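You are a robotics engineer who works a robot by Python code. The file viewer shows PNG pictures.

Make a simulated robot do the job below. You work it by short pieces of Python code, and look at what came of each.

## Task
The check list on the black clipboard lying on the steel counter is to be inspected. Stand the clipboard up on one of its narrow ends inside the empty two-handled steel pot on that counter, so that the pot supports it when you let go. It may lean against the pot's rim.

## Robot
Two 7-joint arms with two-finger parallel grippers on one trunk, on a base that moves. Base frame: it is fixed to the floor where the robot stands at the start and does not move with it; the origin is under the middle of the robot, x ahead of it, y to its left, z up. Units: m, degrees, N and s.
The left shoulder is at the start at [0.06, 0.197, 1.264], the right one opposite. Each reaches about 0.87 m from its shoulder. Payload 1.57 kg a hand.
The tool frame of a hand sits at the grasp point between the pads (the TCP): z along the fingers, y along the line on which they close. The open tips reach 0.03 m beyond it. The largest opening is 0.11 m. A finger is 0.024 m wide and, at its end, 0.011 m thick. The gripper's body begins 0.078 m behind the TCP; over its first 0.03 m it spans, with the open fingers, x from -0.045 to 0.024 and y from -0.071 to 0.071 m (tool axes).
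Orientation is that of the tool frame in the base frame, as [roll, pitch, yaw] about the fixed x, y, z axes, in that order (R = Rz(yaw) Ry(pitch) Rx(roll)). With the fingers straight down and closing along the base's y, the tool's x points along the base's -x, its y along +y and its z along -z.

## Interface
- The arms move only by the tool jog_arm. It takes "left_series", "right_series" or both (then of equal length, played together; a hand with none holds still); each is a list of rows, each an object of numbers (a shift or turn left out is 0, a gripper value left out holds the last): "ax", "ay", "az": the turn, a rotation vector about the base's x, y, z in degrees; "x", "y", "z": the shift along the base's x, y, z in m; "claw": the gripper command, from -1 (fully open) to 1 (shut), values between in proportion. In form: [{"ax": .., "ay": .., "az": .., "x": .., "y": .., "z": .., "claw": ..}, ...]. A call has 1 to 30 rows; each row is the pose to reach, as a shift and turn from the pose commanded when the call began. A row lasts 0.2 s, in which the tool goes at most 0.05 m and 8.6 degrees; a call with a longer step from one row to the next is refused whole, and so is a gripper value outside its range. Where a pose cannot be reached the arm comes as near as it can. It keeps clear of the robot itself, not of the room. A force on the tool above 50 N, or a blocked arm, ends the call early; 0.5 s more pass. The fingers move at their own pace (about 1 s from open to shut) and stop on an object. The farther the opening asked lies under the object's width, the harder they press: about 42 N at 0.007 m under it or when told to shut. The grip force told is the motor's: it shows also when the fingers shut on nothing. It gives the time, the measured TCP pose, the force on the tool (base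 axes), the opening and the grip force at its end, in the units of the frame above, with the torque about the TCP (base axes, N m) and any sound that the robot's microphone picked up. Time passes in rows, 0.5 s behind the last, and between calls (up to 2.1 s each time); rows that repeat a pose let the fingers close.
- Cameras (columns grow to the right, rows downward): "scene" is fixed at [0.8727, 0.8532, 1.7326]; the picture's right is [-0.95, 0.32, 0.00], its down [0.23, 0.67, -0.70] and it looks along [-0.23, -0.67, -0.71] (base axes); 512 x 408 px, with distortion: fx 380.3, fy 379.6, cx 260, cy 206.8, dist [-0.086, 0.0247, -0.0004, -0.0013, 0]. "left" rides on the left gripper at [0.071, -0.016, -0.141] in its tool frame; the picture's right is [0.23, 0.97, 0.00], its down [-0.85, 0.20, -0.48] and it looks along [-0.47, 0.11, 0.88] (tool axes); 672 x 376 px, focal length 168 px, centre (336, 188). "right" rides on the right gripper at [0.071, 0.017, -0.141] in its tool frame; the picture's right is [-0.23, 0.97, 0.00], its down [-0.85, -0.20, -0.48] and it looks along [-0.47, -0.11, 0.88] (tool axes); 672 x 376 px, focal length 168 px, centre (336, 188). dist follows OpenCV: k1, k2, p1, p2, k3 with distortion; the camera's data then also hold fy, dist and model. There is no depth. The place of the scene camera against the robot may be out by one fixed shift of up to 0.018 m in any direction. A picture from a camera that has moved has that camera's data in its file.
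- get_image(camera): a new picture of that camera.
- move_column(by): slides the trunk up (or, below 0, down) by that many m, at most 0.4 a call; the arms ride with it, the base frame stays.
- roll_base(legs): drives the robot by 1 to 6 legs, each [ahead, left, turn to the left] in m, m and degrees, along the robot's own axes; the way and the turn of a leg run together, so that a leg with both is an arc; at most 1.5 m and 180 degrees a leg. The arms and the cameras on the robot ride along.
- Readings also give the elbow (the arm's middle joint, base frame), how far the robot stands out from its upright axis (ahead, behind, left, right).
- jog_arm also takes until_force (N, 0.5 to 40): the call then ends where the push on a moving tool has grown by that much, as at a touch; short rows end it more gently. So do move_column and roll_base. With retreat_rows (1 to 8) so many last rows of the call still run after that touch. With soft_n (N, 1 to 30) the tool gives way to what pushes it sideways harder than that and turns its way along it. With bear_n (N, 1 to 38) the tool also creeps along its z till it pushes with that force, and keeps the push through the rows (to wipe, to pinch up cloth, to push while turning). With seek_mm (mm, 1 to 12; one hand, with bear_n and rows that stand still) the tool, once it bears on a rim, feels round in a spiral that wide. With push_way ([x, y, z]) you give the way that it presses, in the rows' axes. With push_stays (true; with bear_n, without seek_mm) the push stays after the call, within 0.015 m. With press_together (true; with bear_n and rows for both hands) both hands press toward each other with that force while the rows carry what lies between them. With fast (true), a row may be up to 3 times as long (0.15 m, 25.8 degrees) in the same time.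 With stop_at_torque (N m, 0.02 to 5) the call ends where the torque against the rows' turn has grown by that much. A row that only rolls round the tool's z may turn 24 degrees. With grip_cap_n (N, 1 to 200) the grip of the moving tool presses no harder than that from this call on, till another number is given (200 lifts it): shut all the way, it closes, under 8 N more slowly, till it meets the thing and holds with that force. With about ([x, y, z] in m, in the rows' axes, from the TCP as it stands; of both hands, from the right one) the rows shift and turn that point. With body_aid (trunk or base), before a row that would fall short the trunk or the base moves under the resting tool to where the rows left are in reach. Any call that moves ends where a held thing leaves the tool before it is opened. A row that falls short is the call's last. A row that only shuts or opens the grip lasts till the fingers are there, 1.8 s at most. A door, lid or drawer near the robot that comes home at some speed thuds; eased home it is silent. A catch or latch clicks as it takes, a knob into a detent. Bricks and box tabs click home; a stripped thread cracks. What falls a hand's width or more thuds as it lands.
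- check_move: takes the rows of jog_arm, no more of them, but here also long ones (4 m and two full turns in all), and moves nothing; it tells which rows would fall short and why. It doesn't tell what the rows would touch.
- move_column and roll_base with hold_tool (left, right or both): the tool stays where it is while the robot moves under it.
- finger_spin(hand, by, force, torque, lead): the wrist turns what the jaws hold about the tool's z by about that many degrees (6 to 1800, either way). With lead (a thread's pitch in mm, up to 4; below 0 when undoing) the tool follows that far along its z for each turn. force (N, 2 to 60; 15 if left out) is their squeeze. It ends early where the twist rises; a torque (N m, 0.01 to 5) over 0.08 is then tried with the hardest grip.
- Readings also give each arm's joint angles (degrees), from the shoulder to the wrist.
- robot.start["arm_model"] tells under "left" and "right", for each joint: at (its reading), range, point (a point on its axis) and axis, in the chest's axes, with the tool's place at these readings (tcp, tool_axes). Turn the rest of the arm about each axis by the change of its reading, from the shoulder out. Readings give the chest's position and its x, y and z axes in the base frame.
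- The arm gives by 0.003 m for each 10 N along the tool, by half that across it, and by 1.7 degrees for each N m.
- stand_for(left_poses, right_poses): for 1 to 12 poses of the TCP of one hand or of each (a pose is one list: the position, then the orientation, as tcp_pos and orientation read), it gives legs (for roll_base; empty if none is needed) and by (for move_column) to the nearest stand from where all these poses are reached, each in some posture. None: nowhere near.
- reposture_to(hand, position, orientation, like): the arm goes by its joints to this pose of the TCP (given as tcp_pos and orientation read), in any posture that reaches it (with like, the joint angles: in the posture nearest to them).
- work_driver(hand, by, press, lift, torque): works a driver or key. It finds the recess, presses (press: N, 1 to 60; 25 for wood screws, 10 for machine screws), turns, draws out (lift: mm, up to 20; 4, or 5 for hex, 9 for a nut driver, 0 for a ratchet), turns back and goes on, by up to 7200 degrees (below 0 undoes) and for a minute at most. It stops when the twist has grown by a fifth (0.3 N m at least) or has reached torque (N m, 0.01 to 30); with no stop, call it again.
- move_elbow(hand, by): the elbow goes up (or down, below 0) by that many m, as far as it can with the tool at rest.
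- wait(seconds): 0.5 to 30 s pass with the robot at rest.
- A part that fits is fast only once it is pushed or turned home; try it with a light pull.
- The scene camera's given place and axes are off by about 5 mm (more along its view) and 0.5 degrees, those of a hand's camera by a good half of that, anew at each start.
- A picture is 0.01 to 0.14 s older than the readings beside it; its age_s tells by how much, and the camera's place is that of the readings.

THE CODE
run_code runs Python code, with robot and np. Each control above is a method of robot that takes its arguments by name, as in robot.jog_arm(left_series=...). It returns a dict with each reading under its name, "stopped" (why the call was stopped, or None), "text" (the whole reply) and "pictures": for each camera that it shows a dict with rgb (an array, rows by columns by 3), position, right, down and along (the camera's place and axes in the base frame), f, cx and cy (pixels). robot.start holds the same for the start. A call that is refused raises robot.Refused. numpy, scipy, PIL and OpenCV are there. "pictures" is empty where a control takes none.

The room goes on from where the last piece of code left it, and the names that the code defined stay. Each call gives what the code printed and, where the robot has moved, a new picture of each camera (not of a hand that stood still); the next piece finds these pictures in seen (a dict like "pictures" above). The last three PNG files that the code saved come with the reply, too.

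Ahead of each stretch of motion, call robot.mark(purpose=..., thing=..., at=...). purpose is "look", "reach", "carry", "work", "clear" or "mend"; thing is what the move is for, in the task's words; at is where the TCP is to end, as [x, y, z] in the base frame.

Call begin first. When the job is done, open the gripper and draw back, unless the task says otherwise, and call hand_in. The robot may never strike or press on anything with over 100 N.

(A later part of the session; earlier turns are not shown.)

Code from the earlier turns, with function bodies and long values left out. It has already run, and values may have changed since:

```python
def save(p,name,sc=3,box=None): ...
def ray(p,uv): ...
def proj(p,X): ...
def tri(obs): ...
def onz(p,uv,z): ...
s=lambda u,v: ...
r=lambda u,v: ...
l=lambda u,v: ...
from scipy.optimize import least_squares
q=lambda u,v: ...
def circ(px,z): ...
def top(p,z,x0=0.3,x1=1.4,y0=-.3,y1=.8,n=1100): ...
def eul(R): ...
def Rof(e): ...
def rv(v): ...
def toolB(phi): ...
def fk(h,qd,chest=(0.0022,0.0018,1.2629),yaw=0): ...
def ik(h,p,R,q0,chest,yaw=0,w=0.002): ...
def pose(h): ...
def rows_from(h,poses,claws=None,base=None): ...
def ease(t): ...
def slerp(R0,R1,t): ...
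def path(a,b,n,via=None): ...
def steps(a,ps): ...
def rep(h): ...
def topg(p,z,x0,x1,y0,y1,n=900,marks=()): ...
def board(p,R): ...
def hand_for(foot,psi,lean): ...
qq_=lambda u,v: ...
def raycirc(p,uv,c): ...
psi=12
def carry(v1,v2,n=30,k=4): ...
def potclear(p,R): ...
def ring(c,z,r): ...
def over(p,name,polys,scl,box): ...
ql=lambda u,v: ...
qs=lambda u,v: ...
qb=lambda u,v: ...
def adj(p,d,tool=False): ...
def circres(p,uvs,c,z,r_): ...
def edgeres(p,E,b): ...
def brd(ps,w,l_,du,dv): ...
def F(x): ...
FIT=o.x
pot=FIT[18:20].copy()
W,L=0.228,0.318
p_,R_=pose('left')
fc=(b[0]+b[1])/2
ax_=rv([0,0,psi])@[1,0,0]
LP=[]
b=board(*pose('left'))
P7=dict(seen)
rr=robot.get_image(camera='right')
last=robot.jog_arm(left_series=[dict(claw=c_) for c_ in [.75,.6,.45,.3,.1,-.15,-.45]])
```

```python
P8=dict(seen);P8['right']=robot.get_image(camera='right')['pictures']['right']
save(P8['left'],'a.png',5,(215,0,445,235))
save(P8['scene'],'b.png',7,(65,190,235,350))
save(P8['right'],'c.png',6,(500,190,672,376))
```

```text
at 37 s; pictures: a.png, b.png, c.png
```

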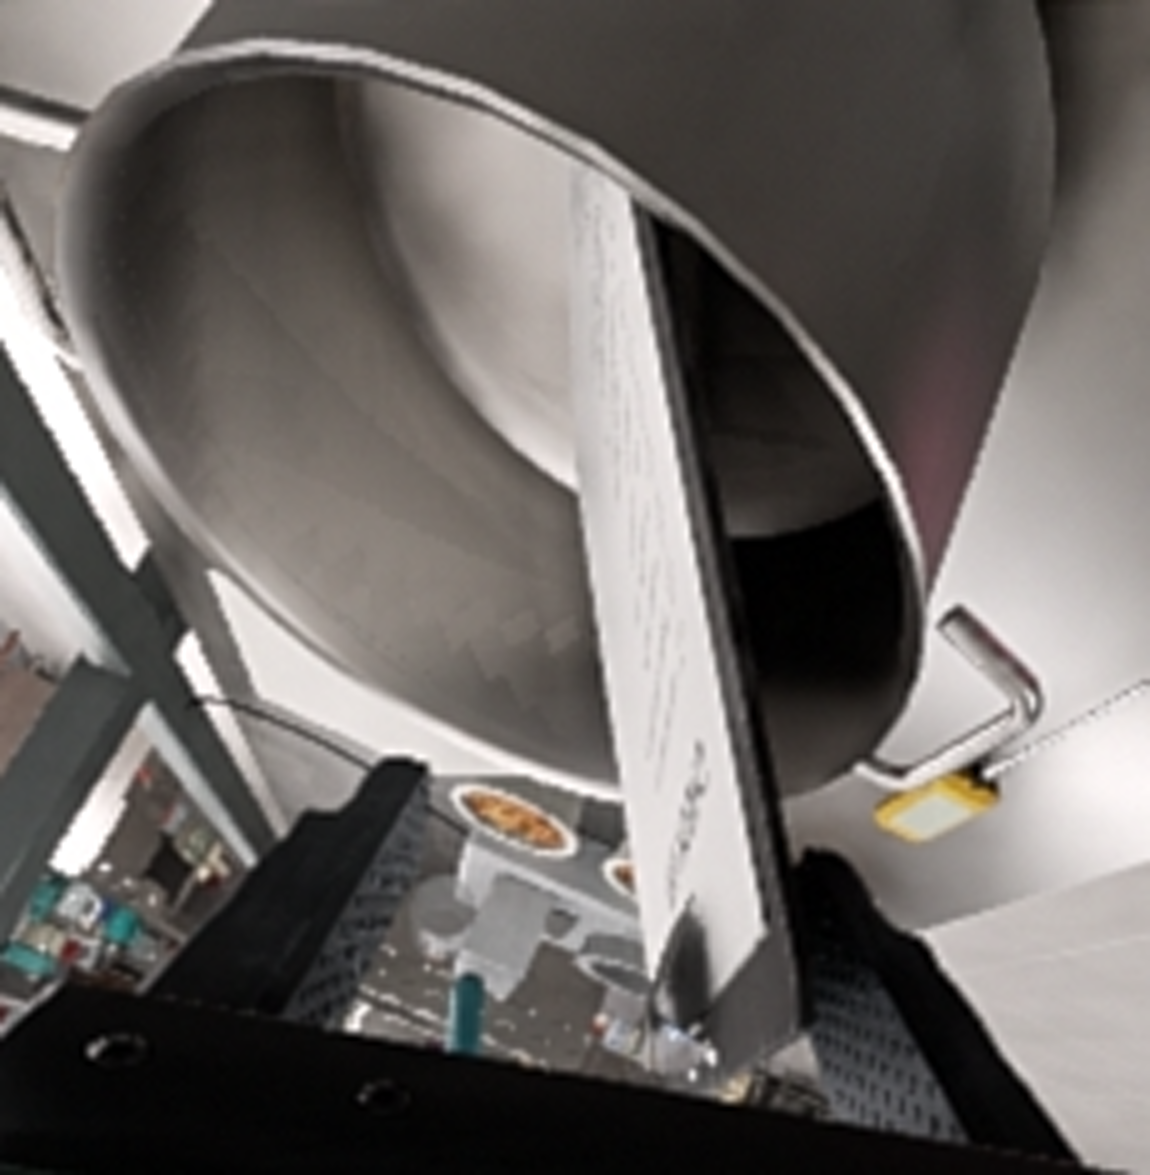

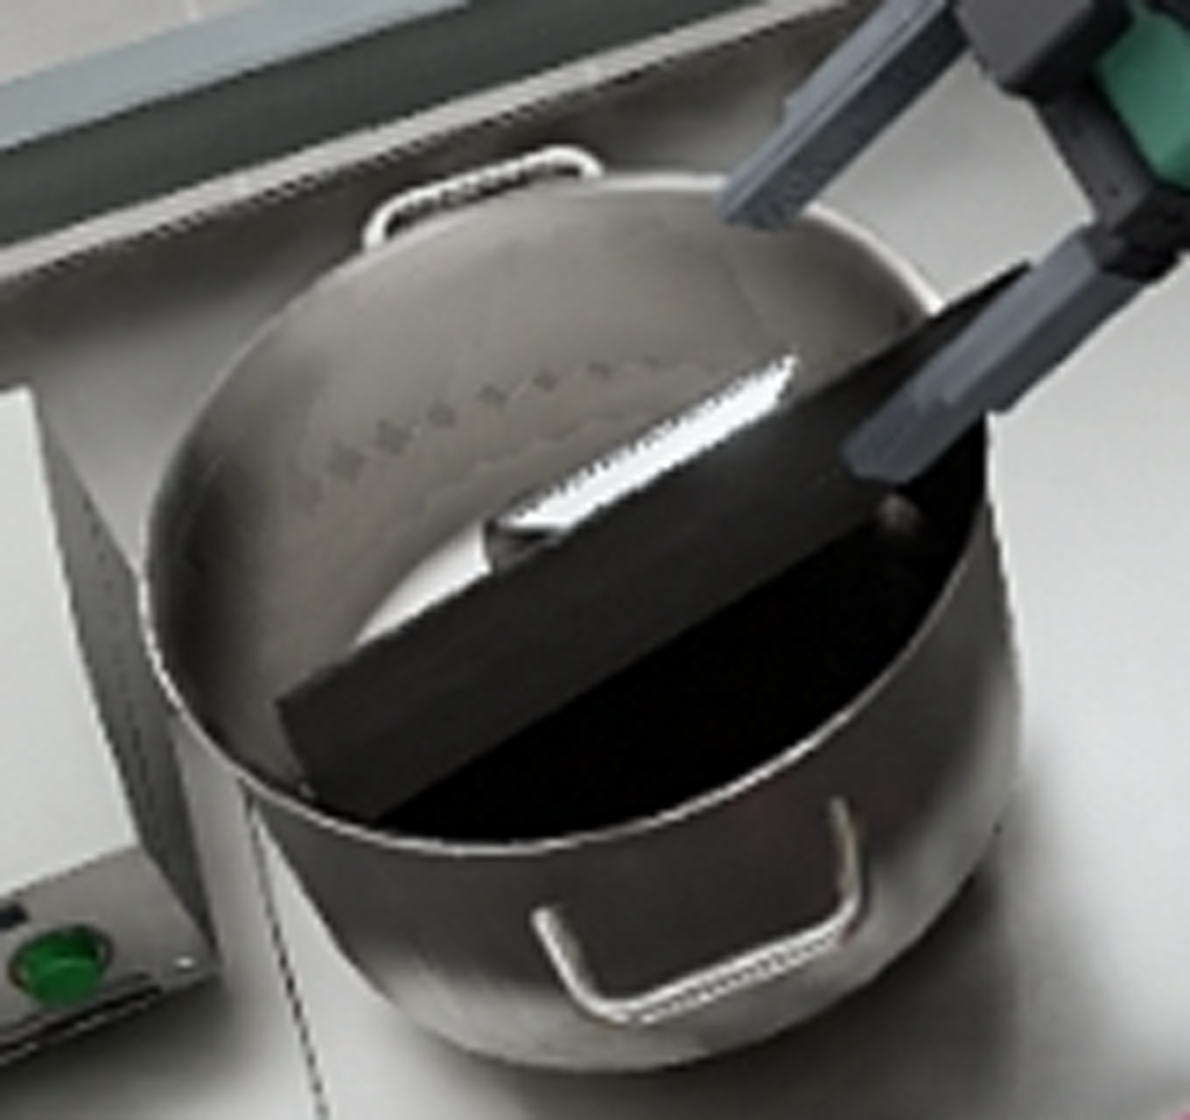

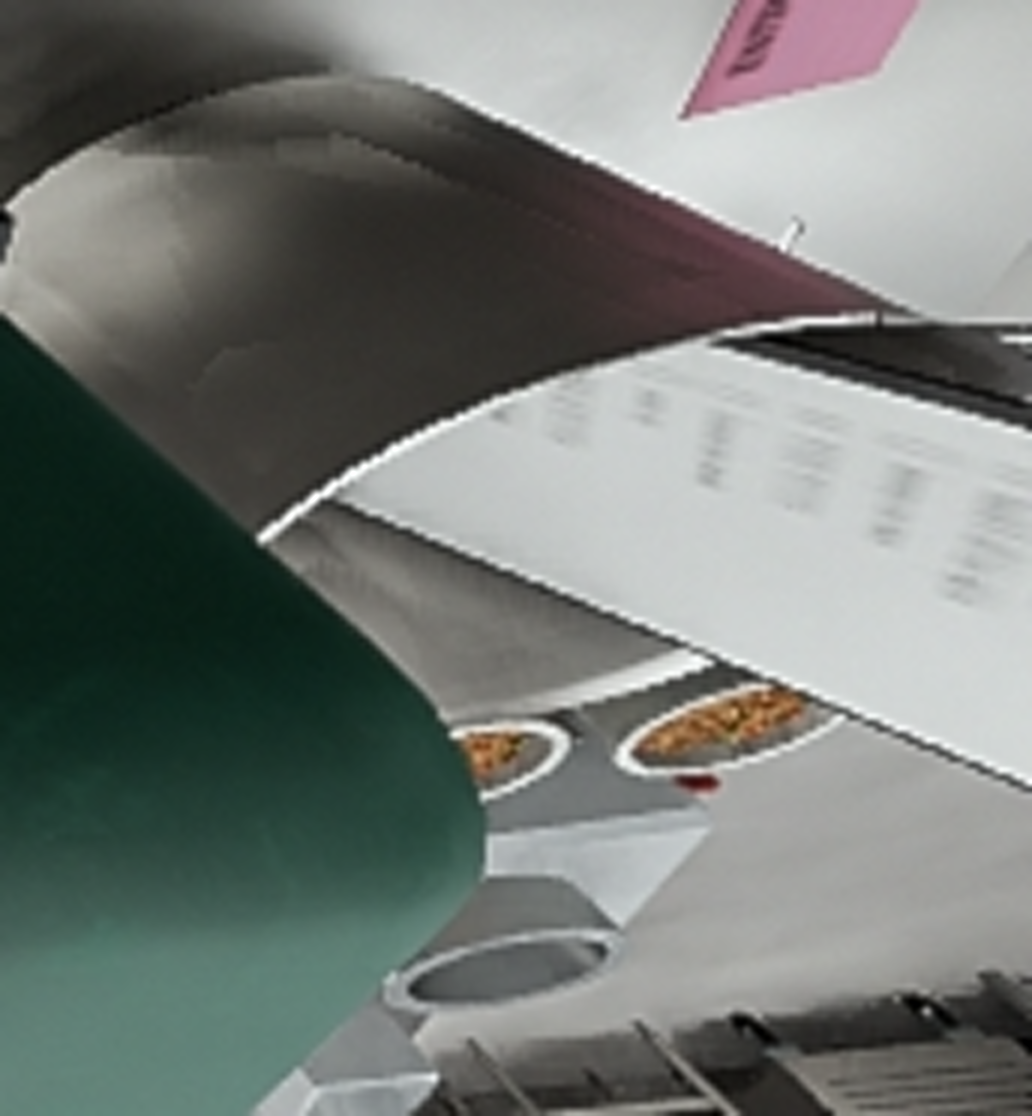

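```python
qa=lambda u,v:((u+.5)/5-.5+215,(v+.5)/5-.5)
qb7=lambda u,v:((u+.5)/7-.5+65,(v+.5)/7-.5+190)
qc=lambda u,v:((u+.5)/6-.5+500,(v+.5)/6-.5+190)
def bpose(x,dn=0):
    B=rv([0,0,x[3]])@rv([90-x[4],0,0])@rv([0,0,x[5]])
    return np.array([x[:3]+B@a_ for a_ in [(-W/2,0,dn),(W/2,0,dn),(W/2,L,dn),(-W/2,L,dn)]]),B
cs,cl,cr=adj(P8['scene'],FIT[:6]),adj(P8['left'],FIT[12:18]),adj(P8['right'],FIT[6:12])
def G(x):
    bf=bpose(x,.002)[0];bb=bpose(x,-.002)[0]
    return np.r_[edgeres(cs,{2:[qb7(290,692),qb7(470,583),qb7(850,365),qb7(1010,270)]},bf),edgeres(cs,{1:[qb7(282,725),qb7(308,785)],0:[qb7(390,818),qb7(840,522)]},bb),
      edgeres(cl,{1:[qa(581,520),qa(620,780),qa(643,950)]},bf),edgeres(cl,{3:[qa(728,520),qa(784,800),qa(808,1010)]},bb),
      .5*np.array(edgeres(cr,{1:[qc(340,505),qc(1020,790)]},bf)),(x[2]-.9065)/.001,x[5]/.5]
o=least_squares(G,[.945,.27,.907,15,25,0],x_scale=[.01]*3+[1]*3);print(o.x,np.round(o.fun,1))
b,B=bpose(o.x);print(b)
for i,j in [(0,3),(1,2)]:
    X=b[i]+(b[j]-b[i])*(1.059-b[i][2])/(b[j][2]-b[i][2]);print('rim r',np.linalg.norm(X[:2]-pot),'foot r',np.linalg.norm(b[i][:2]-pot))
p_,R_=pose('left')
for y in(.04,-.04):
  for pt in [(-.012,y,.03),(.012,y,.03),(-.012,y,-.02),(.012,y,-.02)]: print(pt,B.T@(p_+R_@pt-o.x[:3]))
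X8=o.x
over(cs,'a.png',[b,ring(pot,1.059,.132),ring(pot,.906,.128)],7,(65,190,235,350));over(cl,'b.png',[b,ring(pot,1.059,.132),ring(pot,.906,.128)],5,(215,0,445,235))
```

```text
[ 0.9571  0.255   0.9064 20.9695 29.0336 -0.2052] [ 0.4 -0.1  0.4  0.2 -0.1  0.  -0.7  1.6  0.2  0.1  0.4  1.1  1.3 -1.9
 -0.2  0.1 -0.1 -0.4]
[[0.8505 0.2143 0.9068]
 [1.0636 0.2956 0.9061]
 [1.0094 0.4401 1.1841]
 [0.7964 0.3589 1.1848]]
rim r 0.12416753604001982 foot r 0.12038283914192968
rim r 0.12366028249015541 foot r 0.11878554373799532
(-0.012, 0.04, 0.03) [-0.0418  0.2892 -0.0135]
(0.012, 0.04, 0.03) [-0.058   0.2732 -0.021 ]
(-0.012, 0.04, -0.02) [-0.0779  0.3234 -0.0088]
(0.012, 0.04, -0.02) [-0.0941  0.3074 -0.0163]
(-0.012, -0.04, 0.03) [-0.0539  0.2661  0.0621]
(0.012, -0.04, 0.03) [-0.0701  0.25    0.0546]
(-0.012, -0.04, -0.02) [-0.0901  0.3003  0.0668]
(0.012, -0.04, -0.02) [-0.1062  0.2842  0.0593]
at 37 s; pictures: a.png, b.png
```

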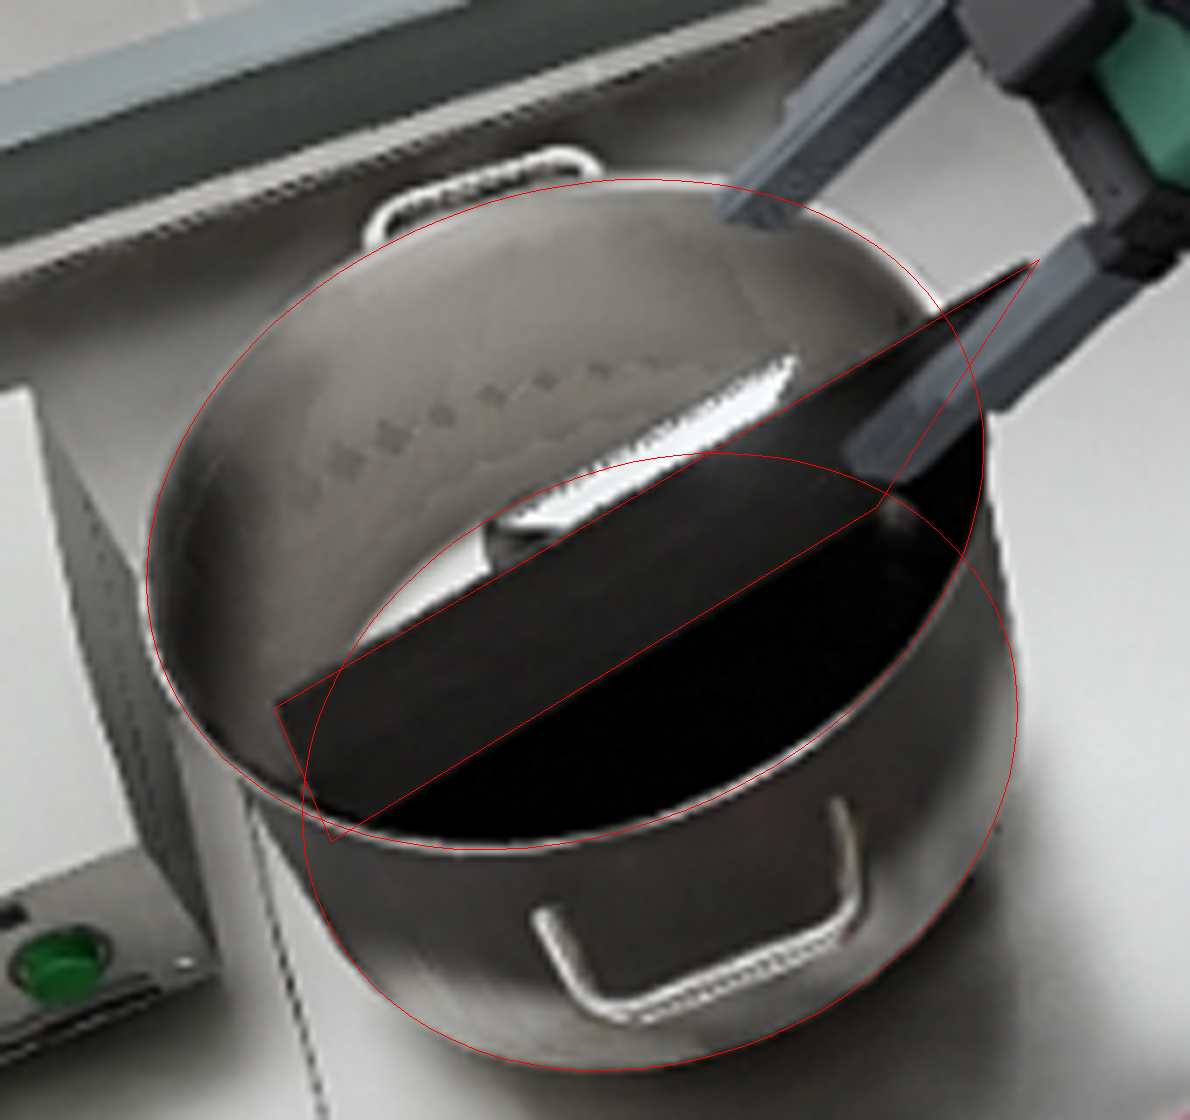

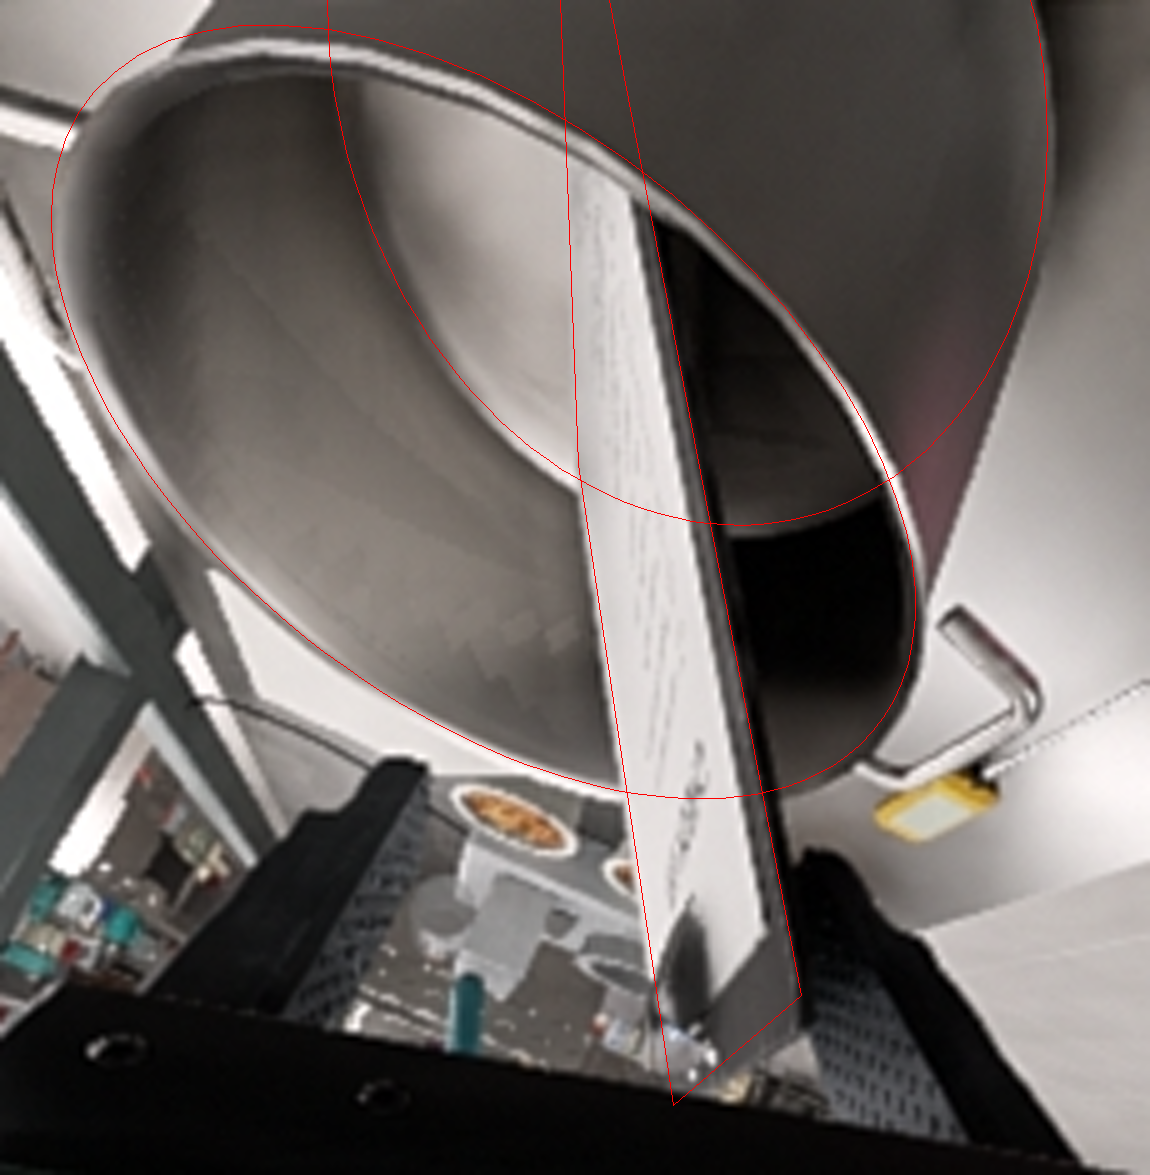

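```python
a=pose('left');end=(a[0]+a[1]@[0,0.012,-0.19],a[1])
LP=path(a,end,12,via=a[0]+a[1]@[0,0.015,-0.05])
Lr=rows_from('left',LP,np.maximum(-1,np.linspace(-.7,-2.5,12)))
c=robot.check_move(left_series=Lr)['text'];print(c)
if c.startswith('every row'):
    robot.mark(purpose='clear',thing='clipboard',at=end[0].tolist())
    last=robot.jog_arm(left_series=Lr);rep('left')
p=robot.get_image(camera='scene')['pictures']['scene']
over(adj(p,FIT[:6]),'a.png',[bpose(X8)[0],ring(pot,1.059,.132)],3,(0,80,450,408))
```

```text
every row is in reach
None {'clock': 39.8, 'left_tcp_pos': [0.6949, 0.3462, 1.2924], 'left_orientation': [-162.3, 47.4, -154.8], 'left_force': [-0.3, -0.3, 0.4], 'left_moment': [-0.02, 0.01, 0.01], 'left_width': 0.1101, 'left_grip_force': 0.1, 'left_joint angles': [67.7, 14.2, 51.8, 108.7, 15.7, 15.2, -17.7], 'left_elbow': [0.2216, 0.2772, 1.5601], 'chest position': [0.1023, 0.0006, 1.2628]}
at 40 s; pictures: scene, left, a.png
```

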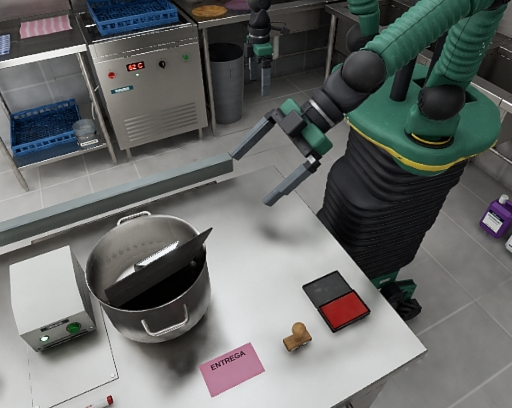

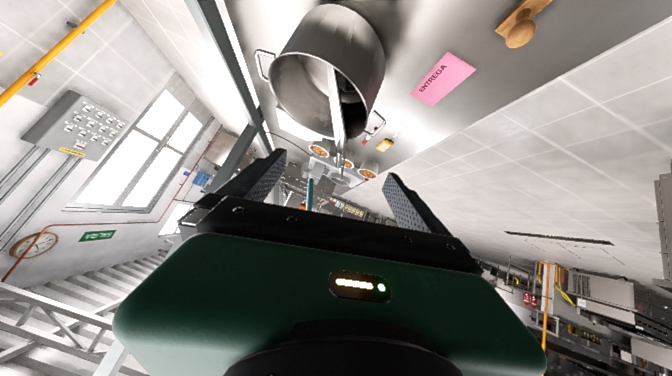

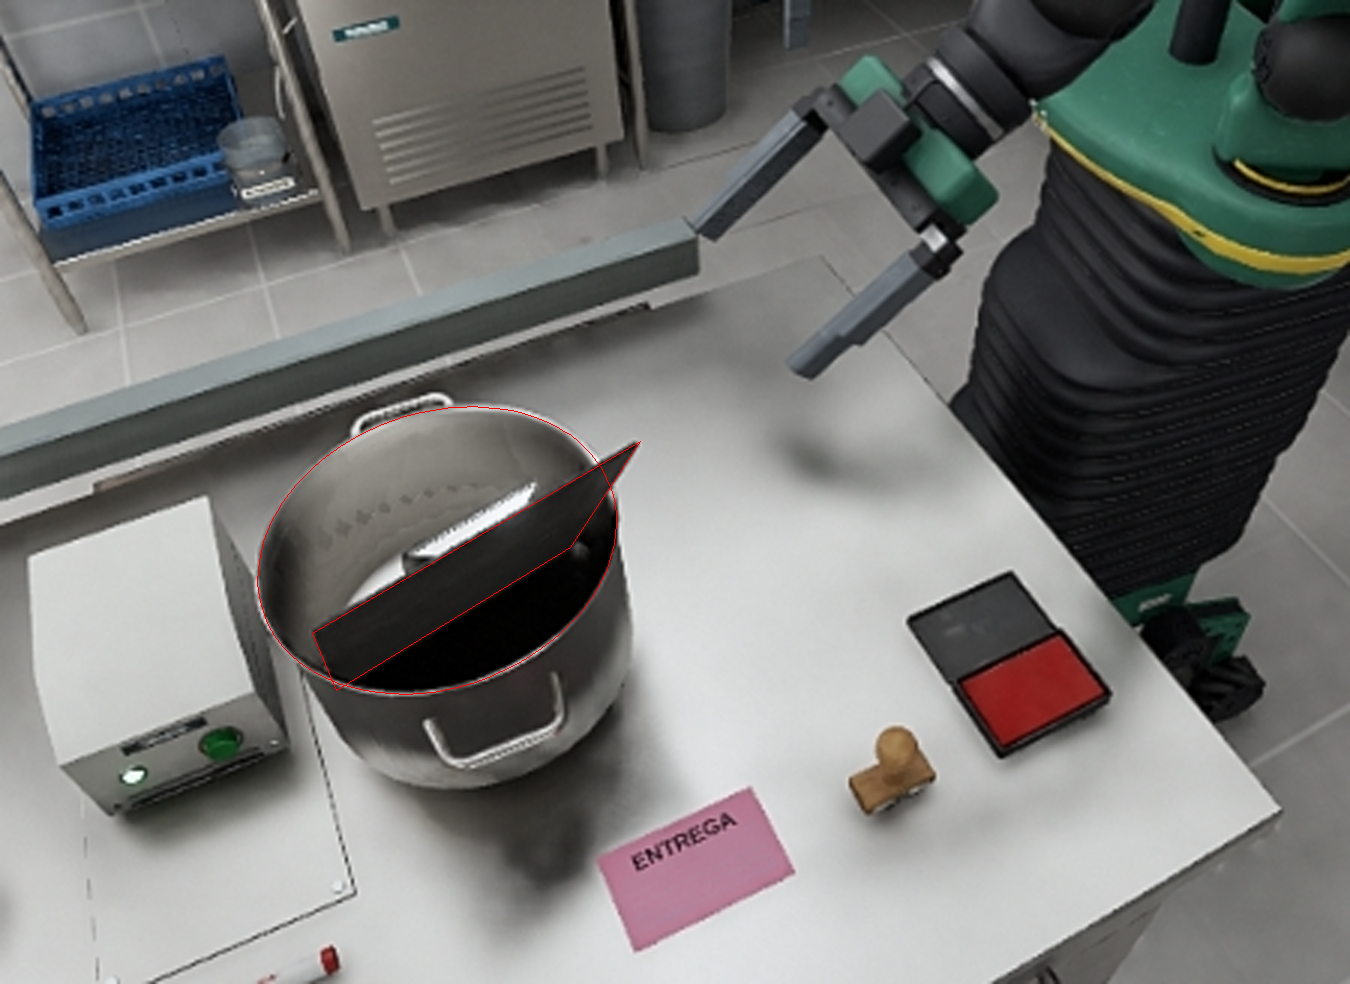

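Request:
hand_in()

```text
Handed in.
```

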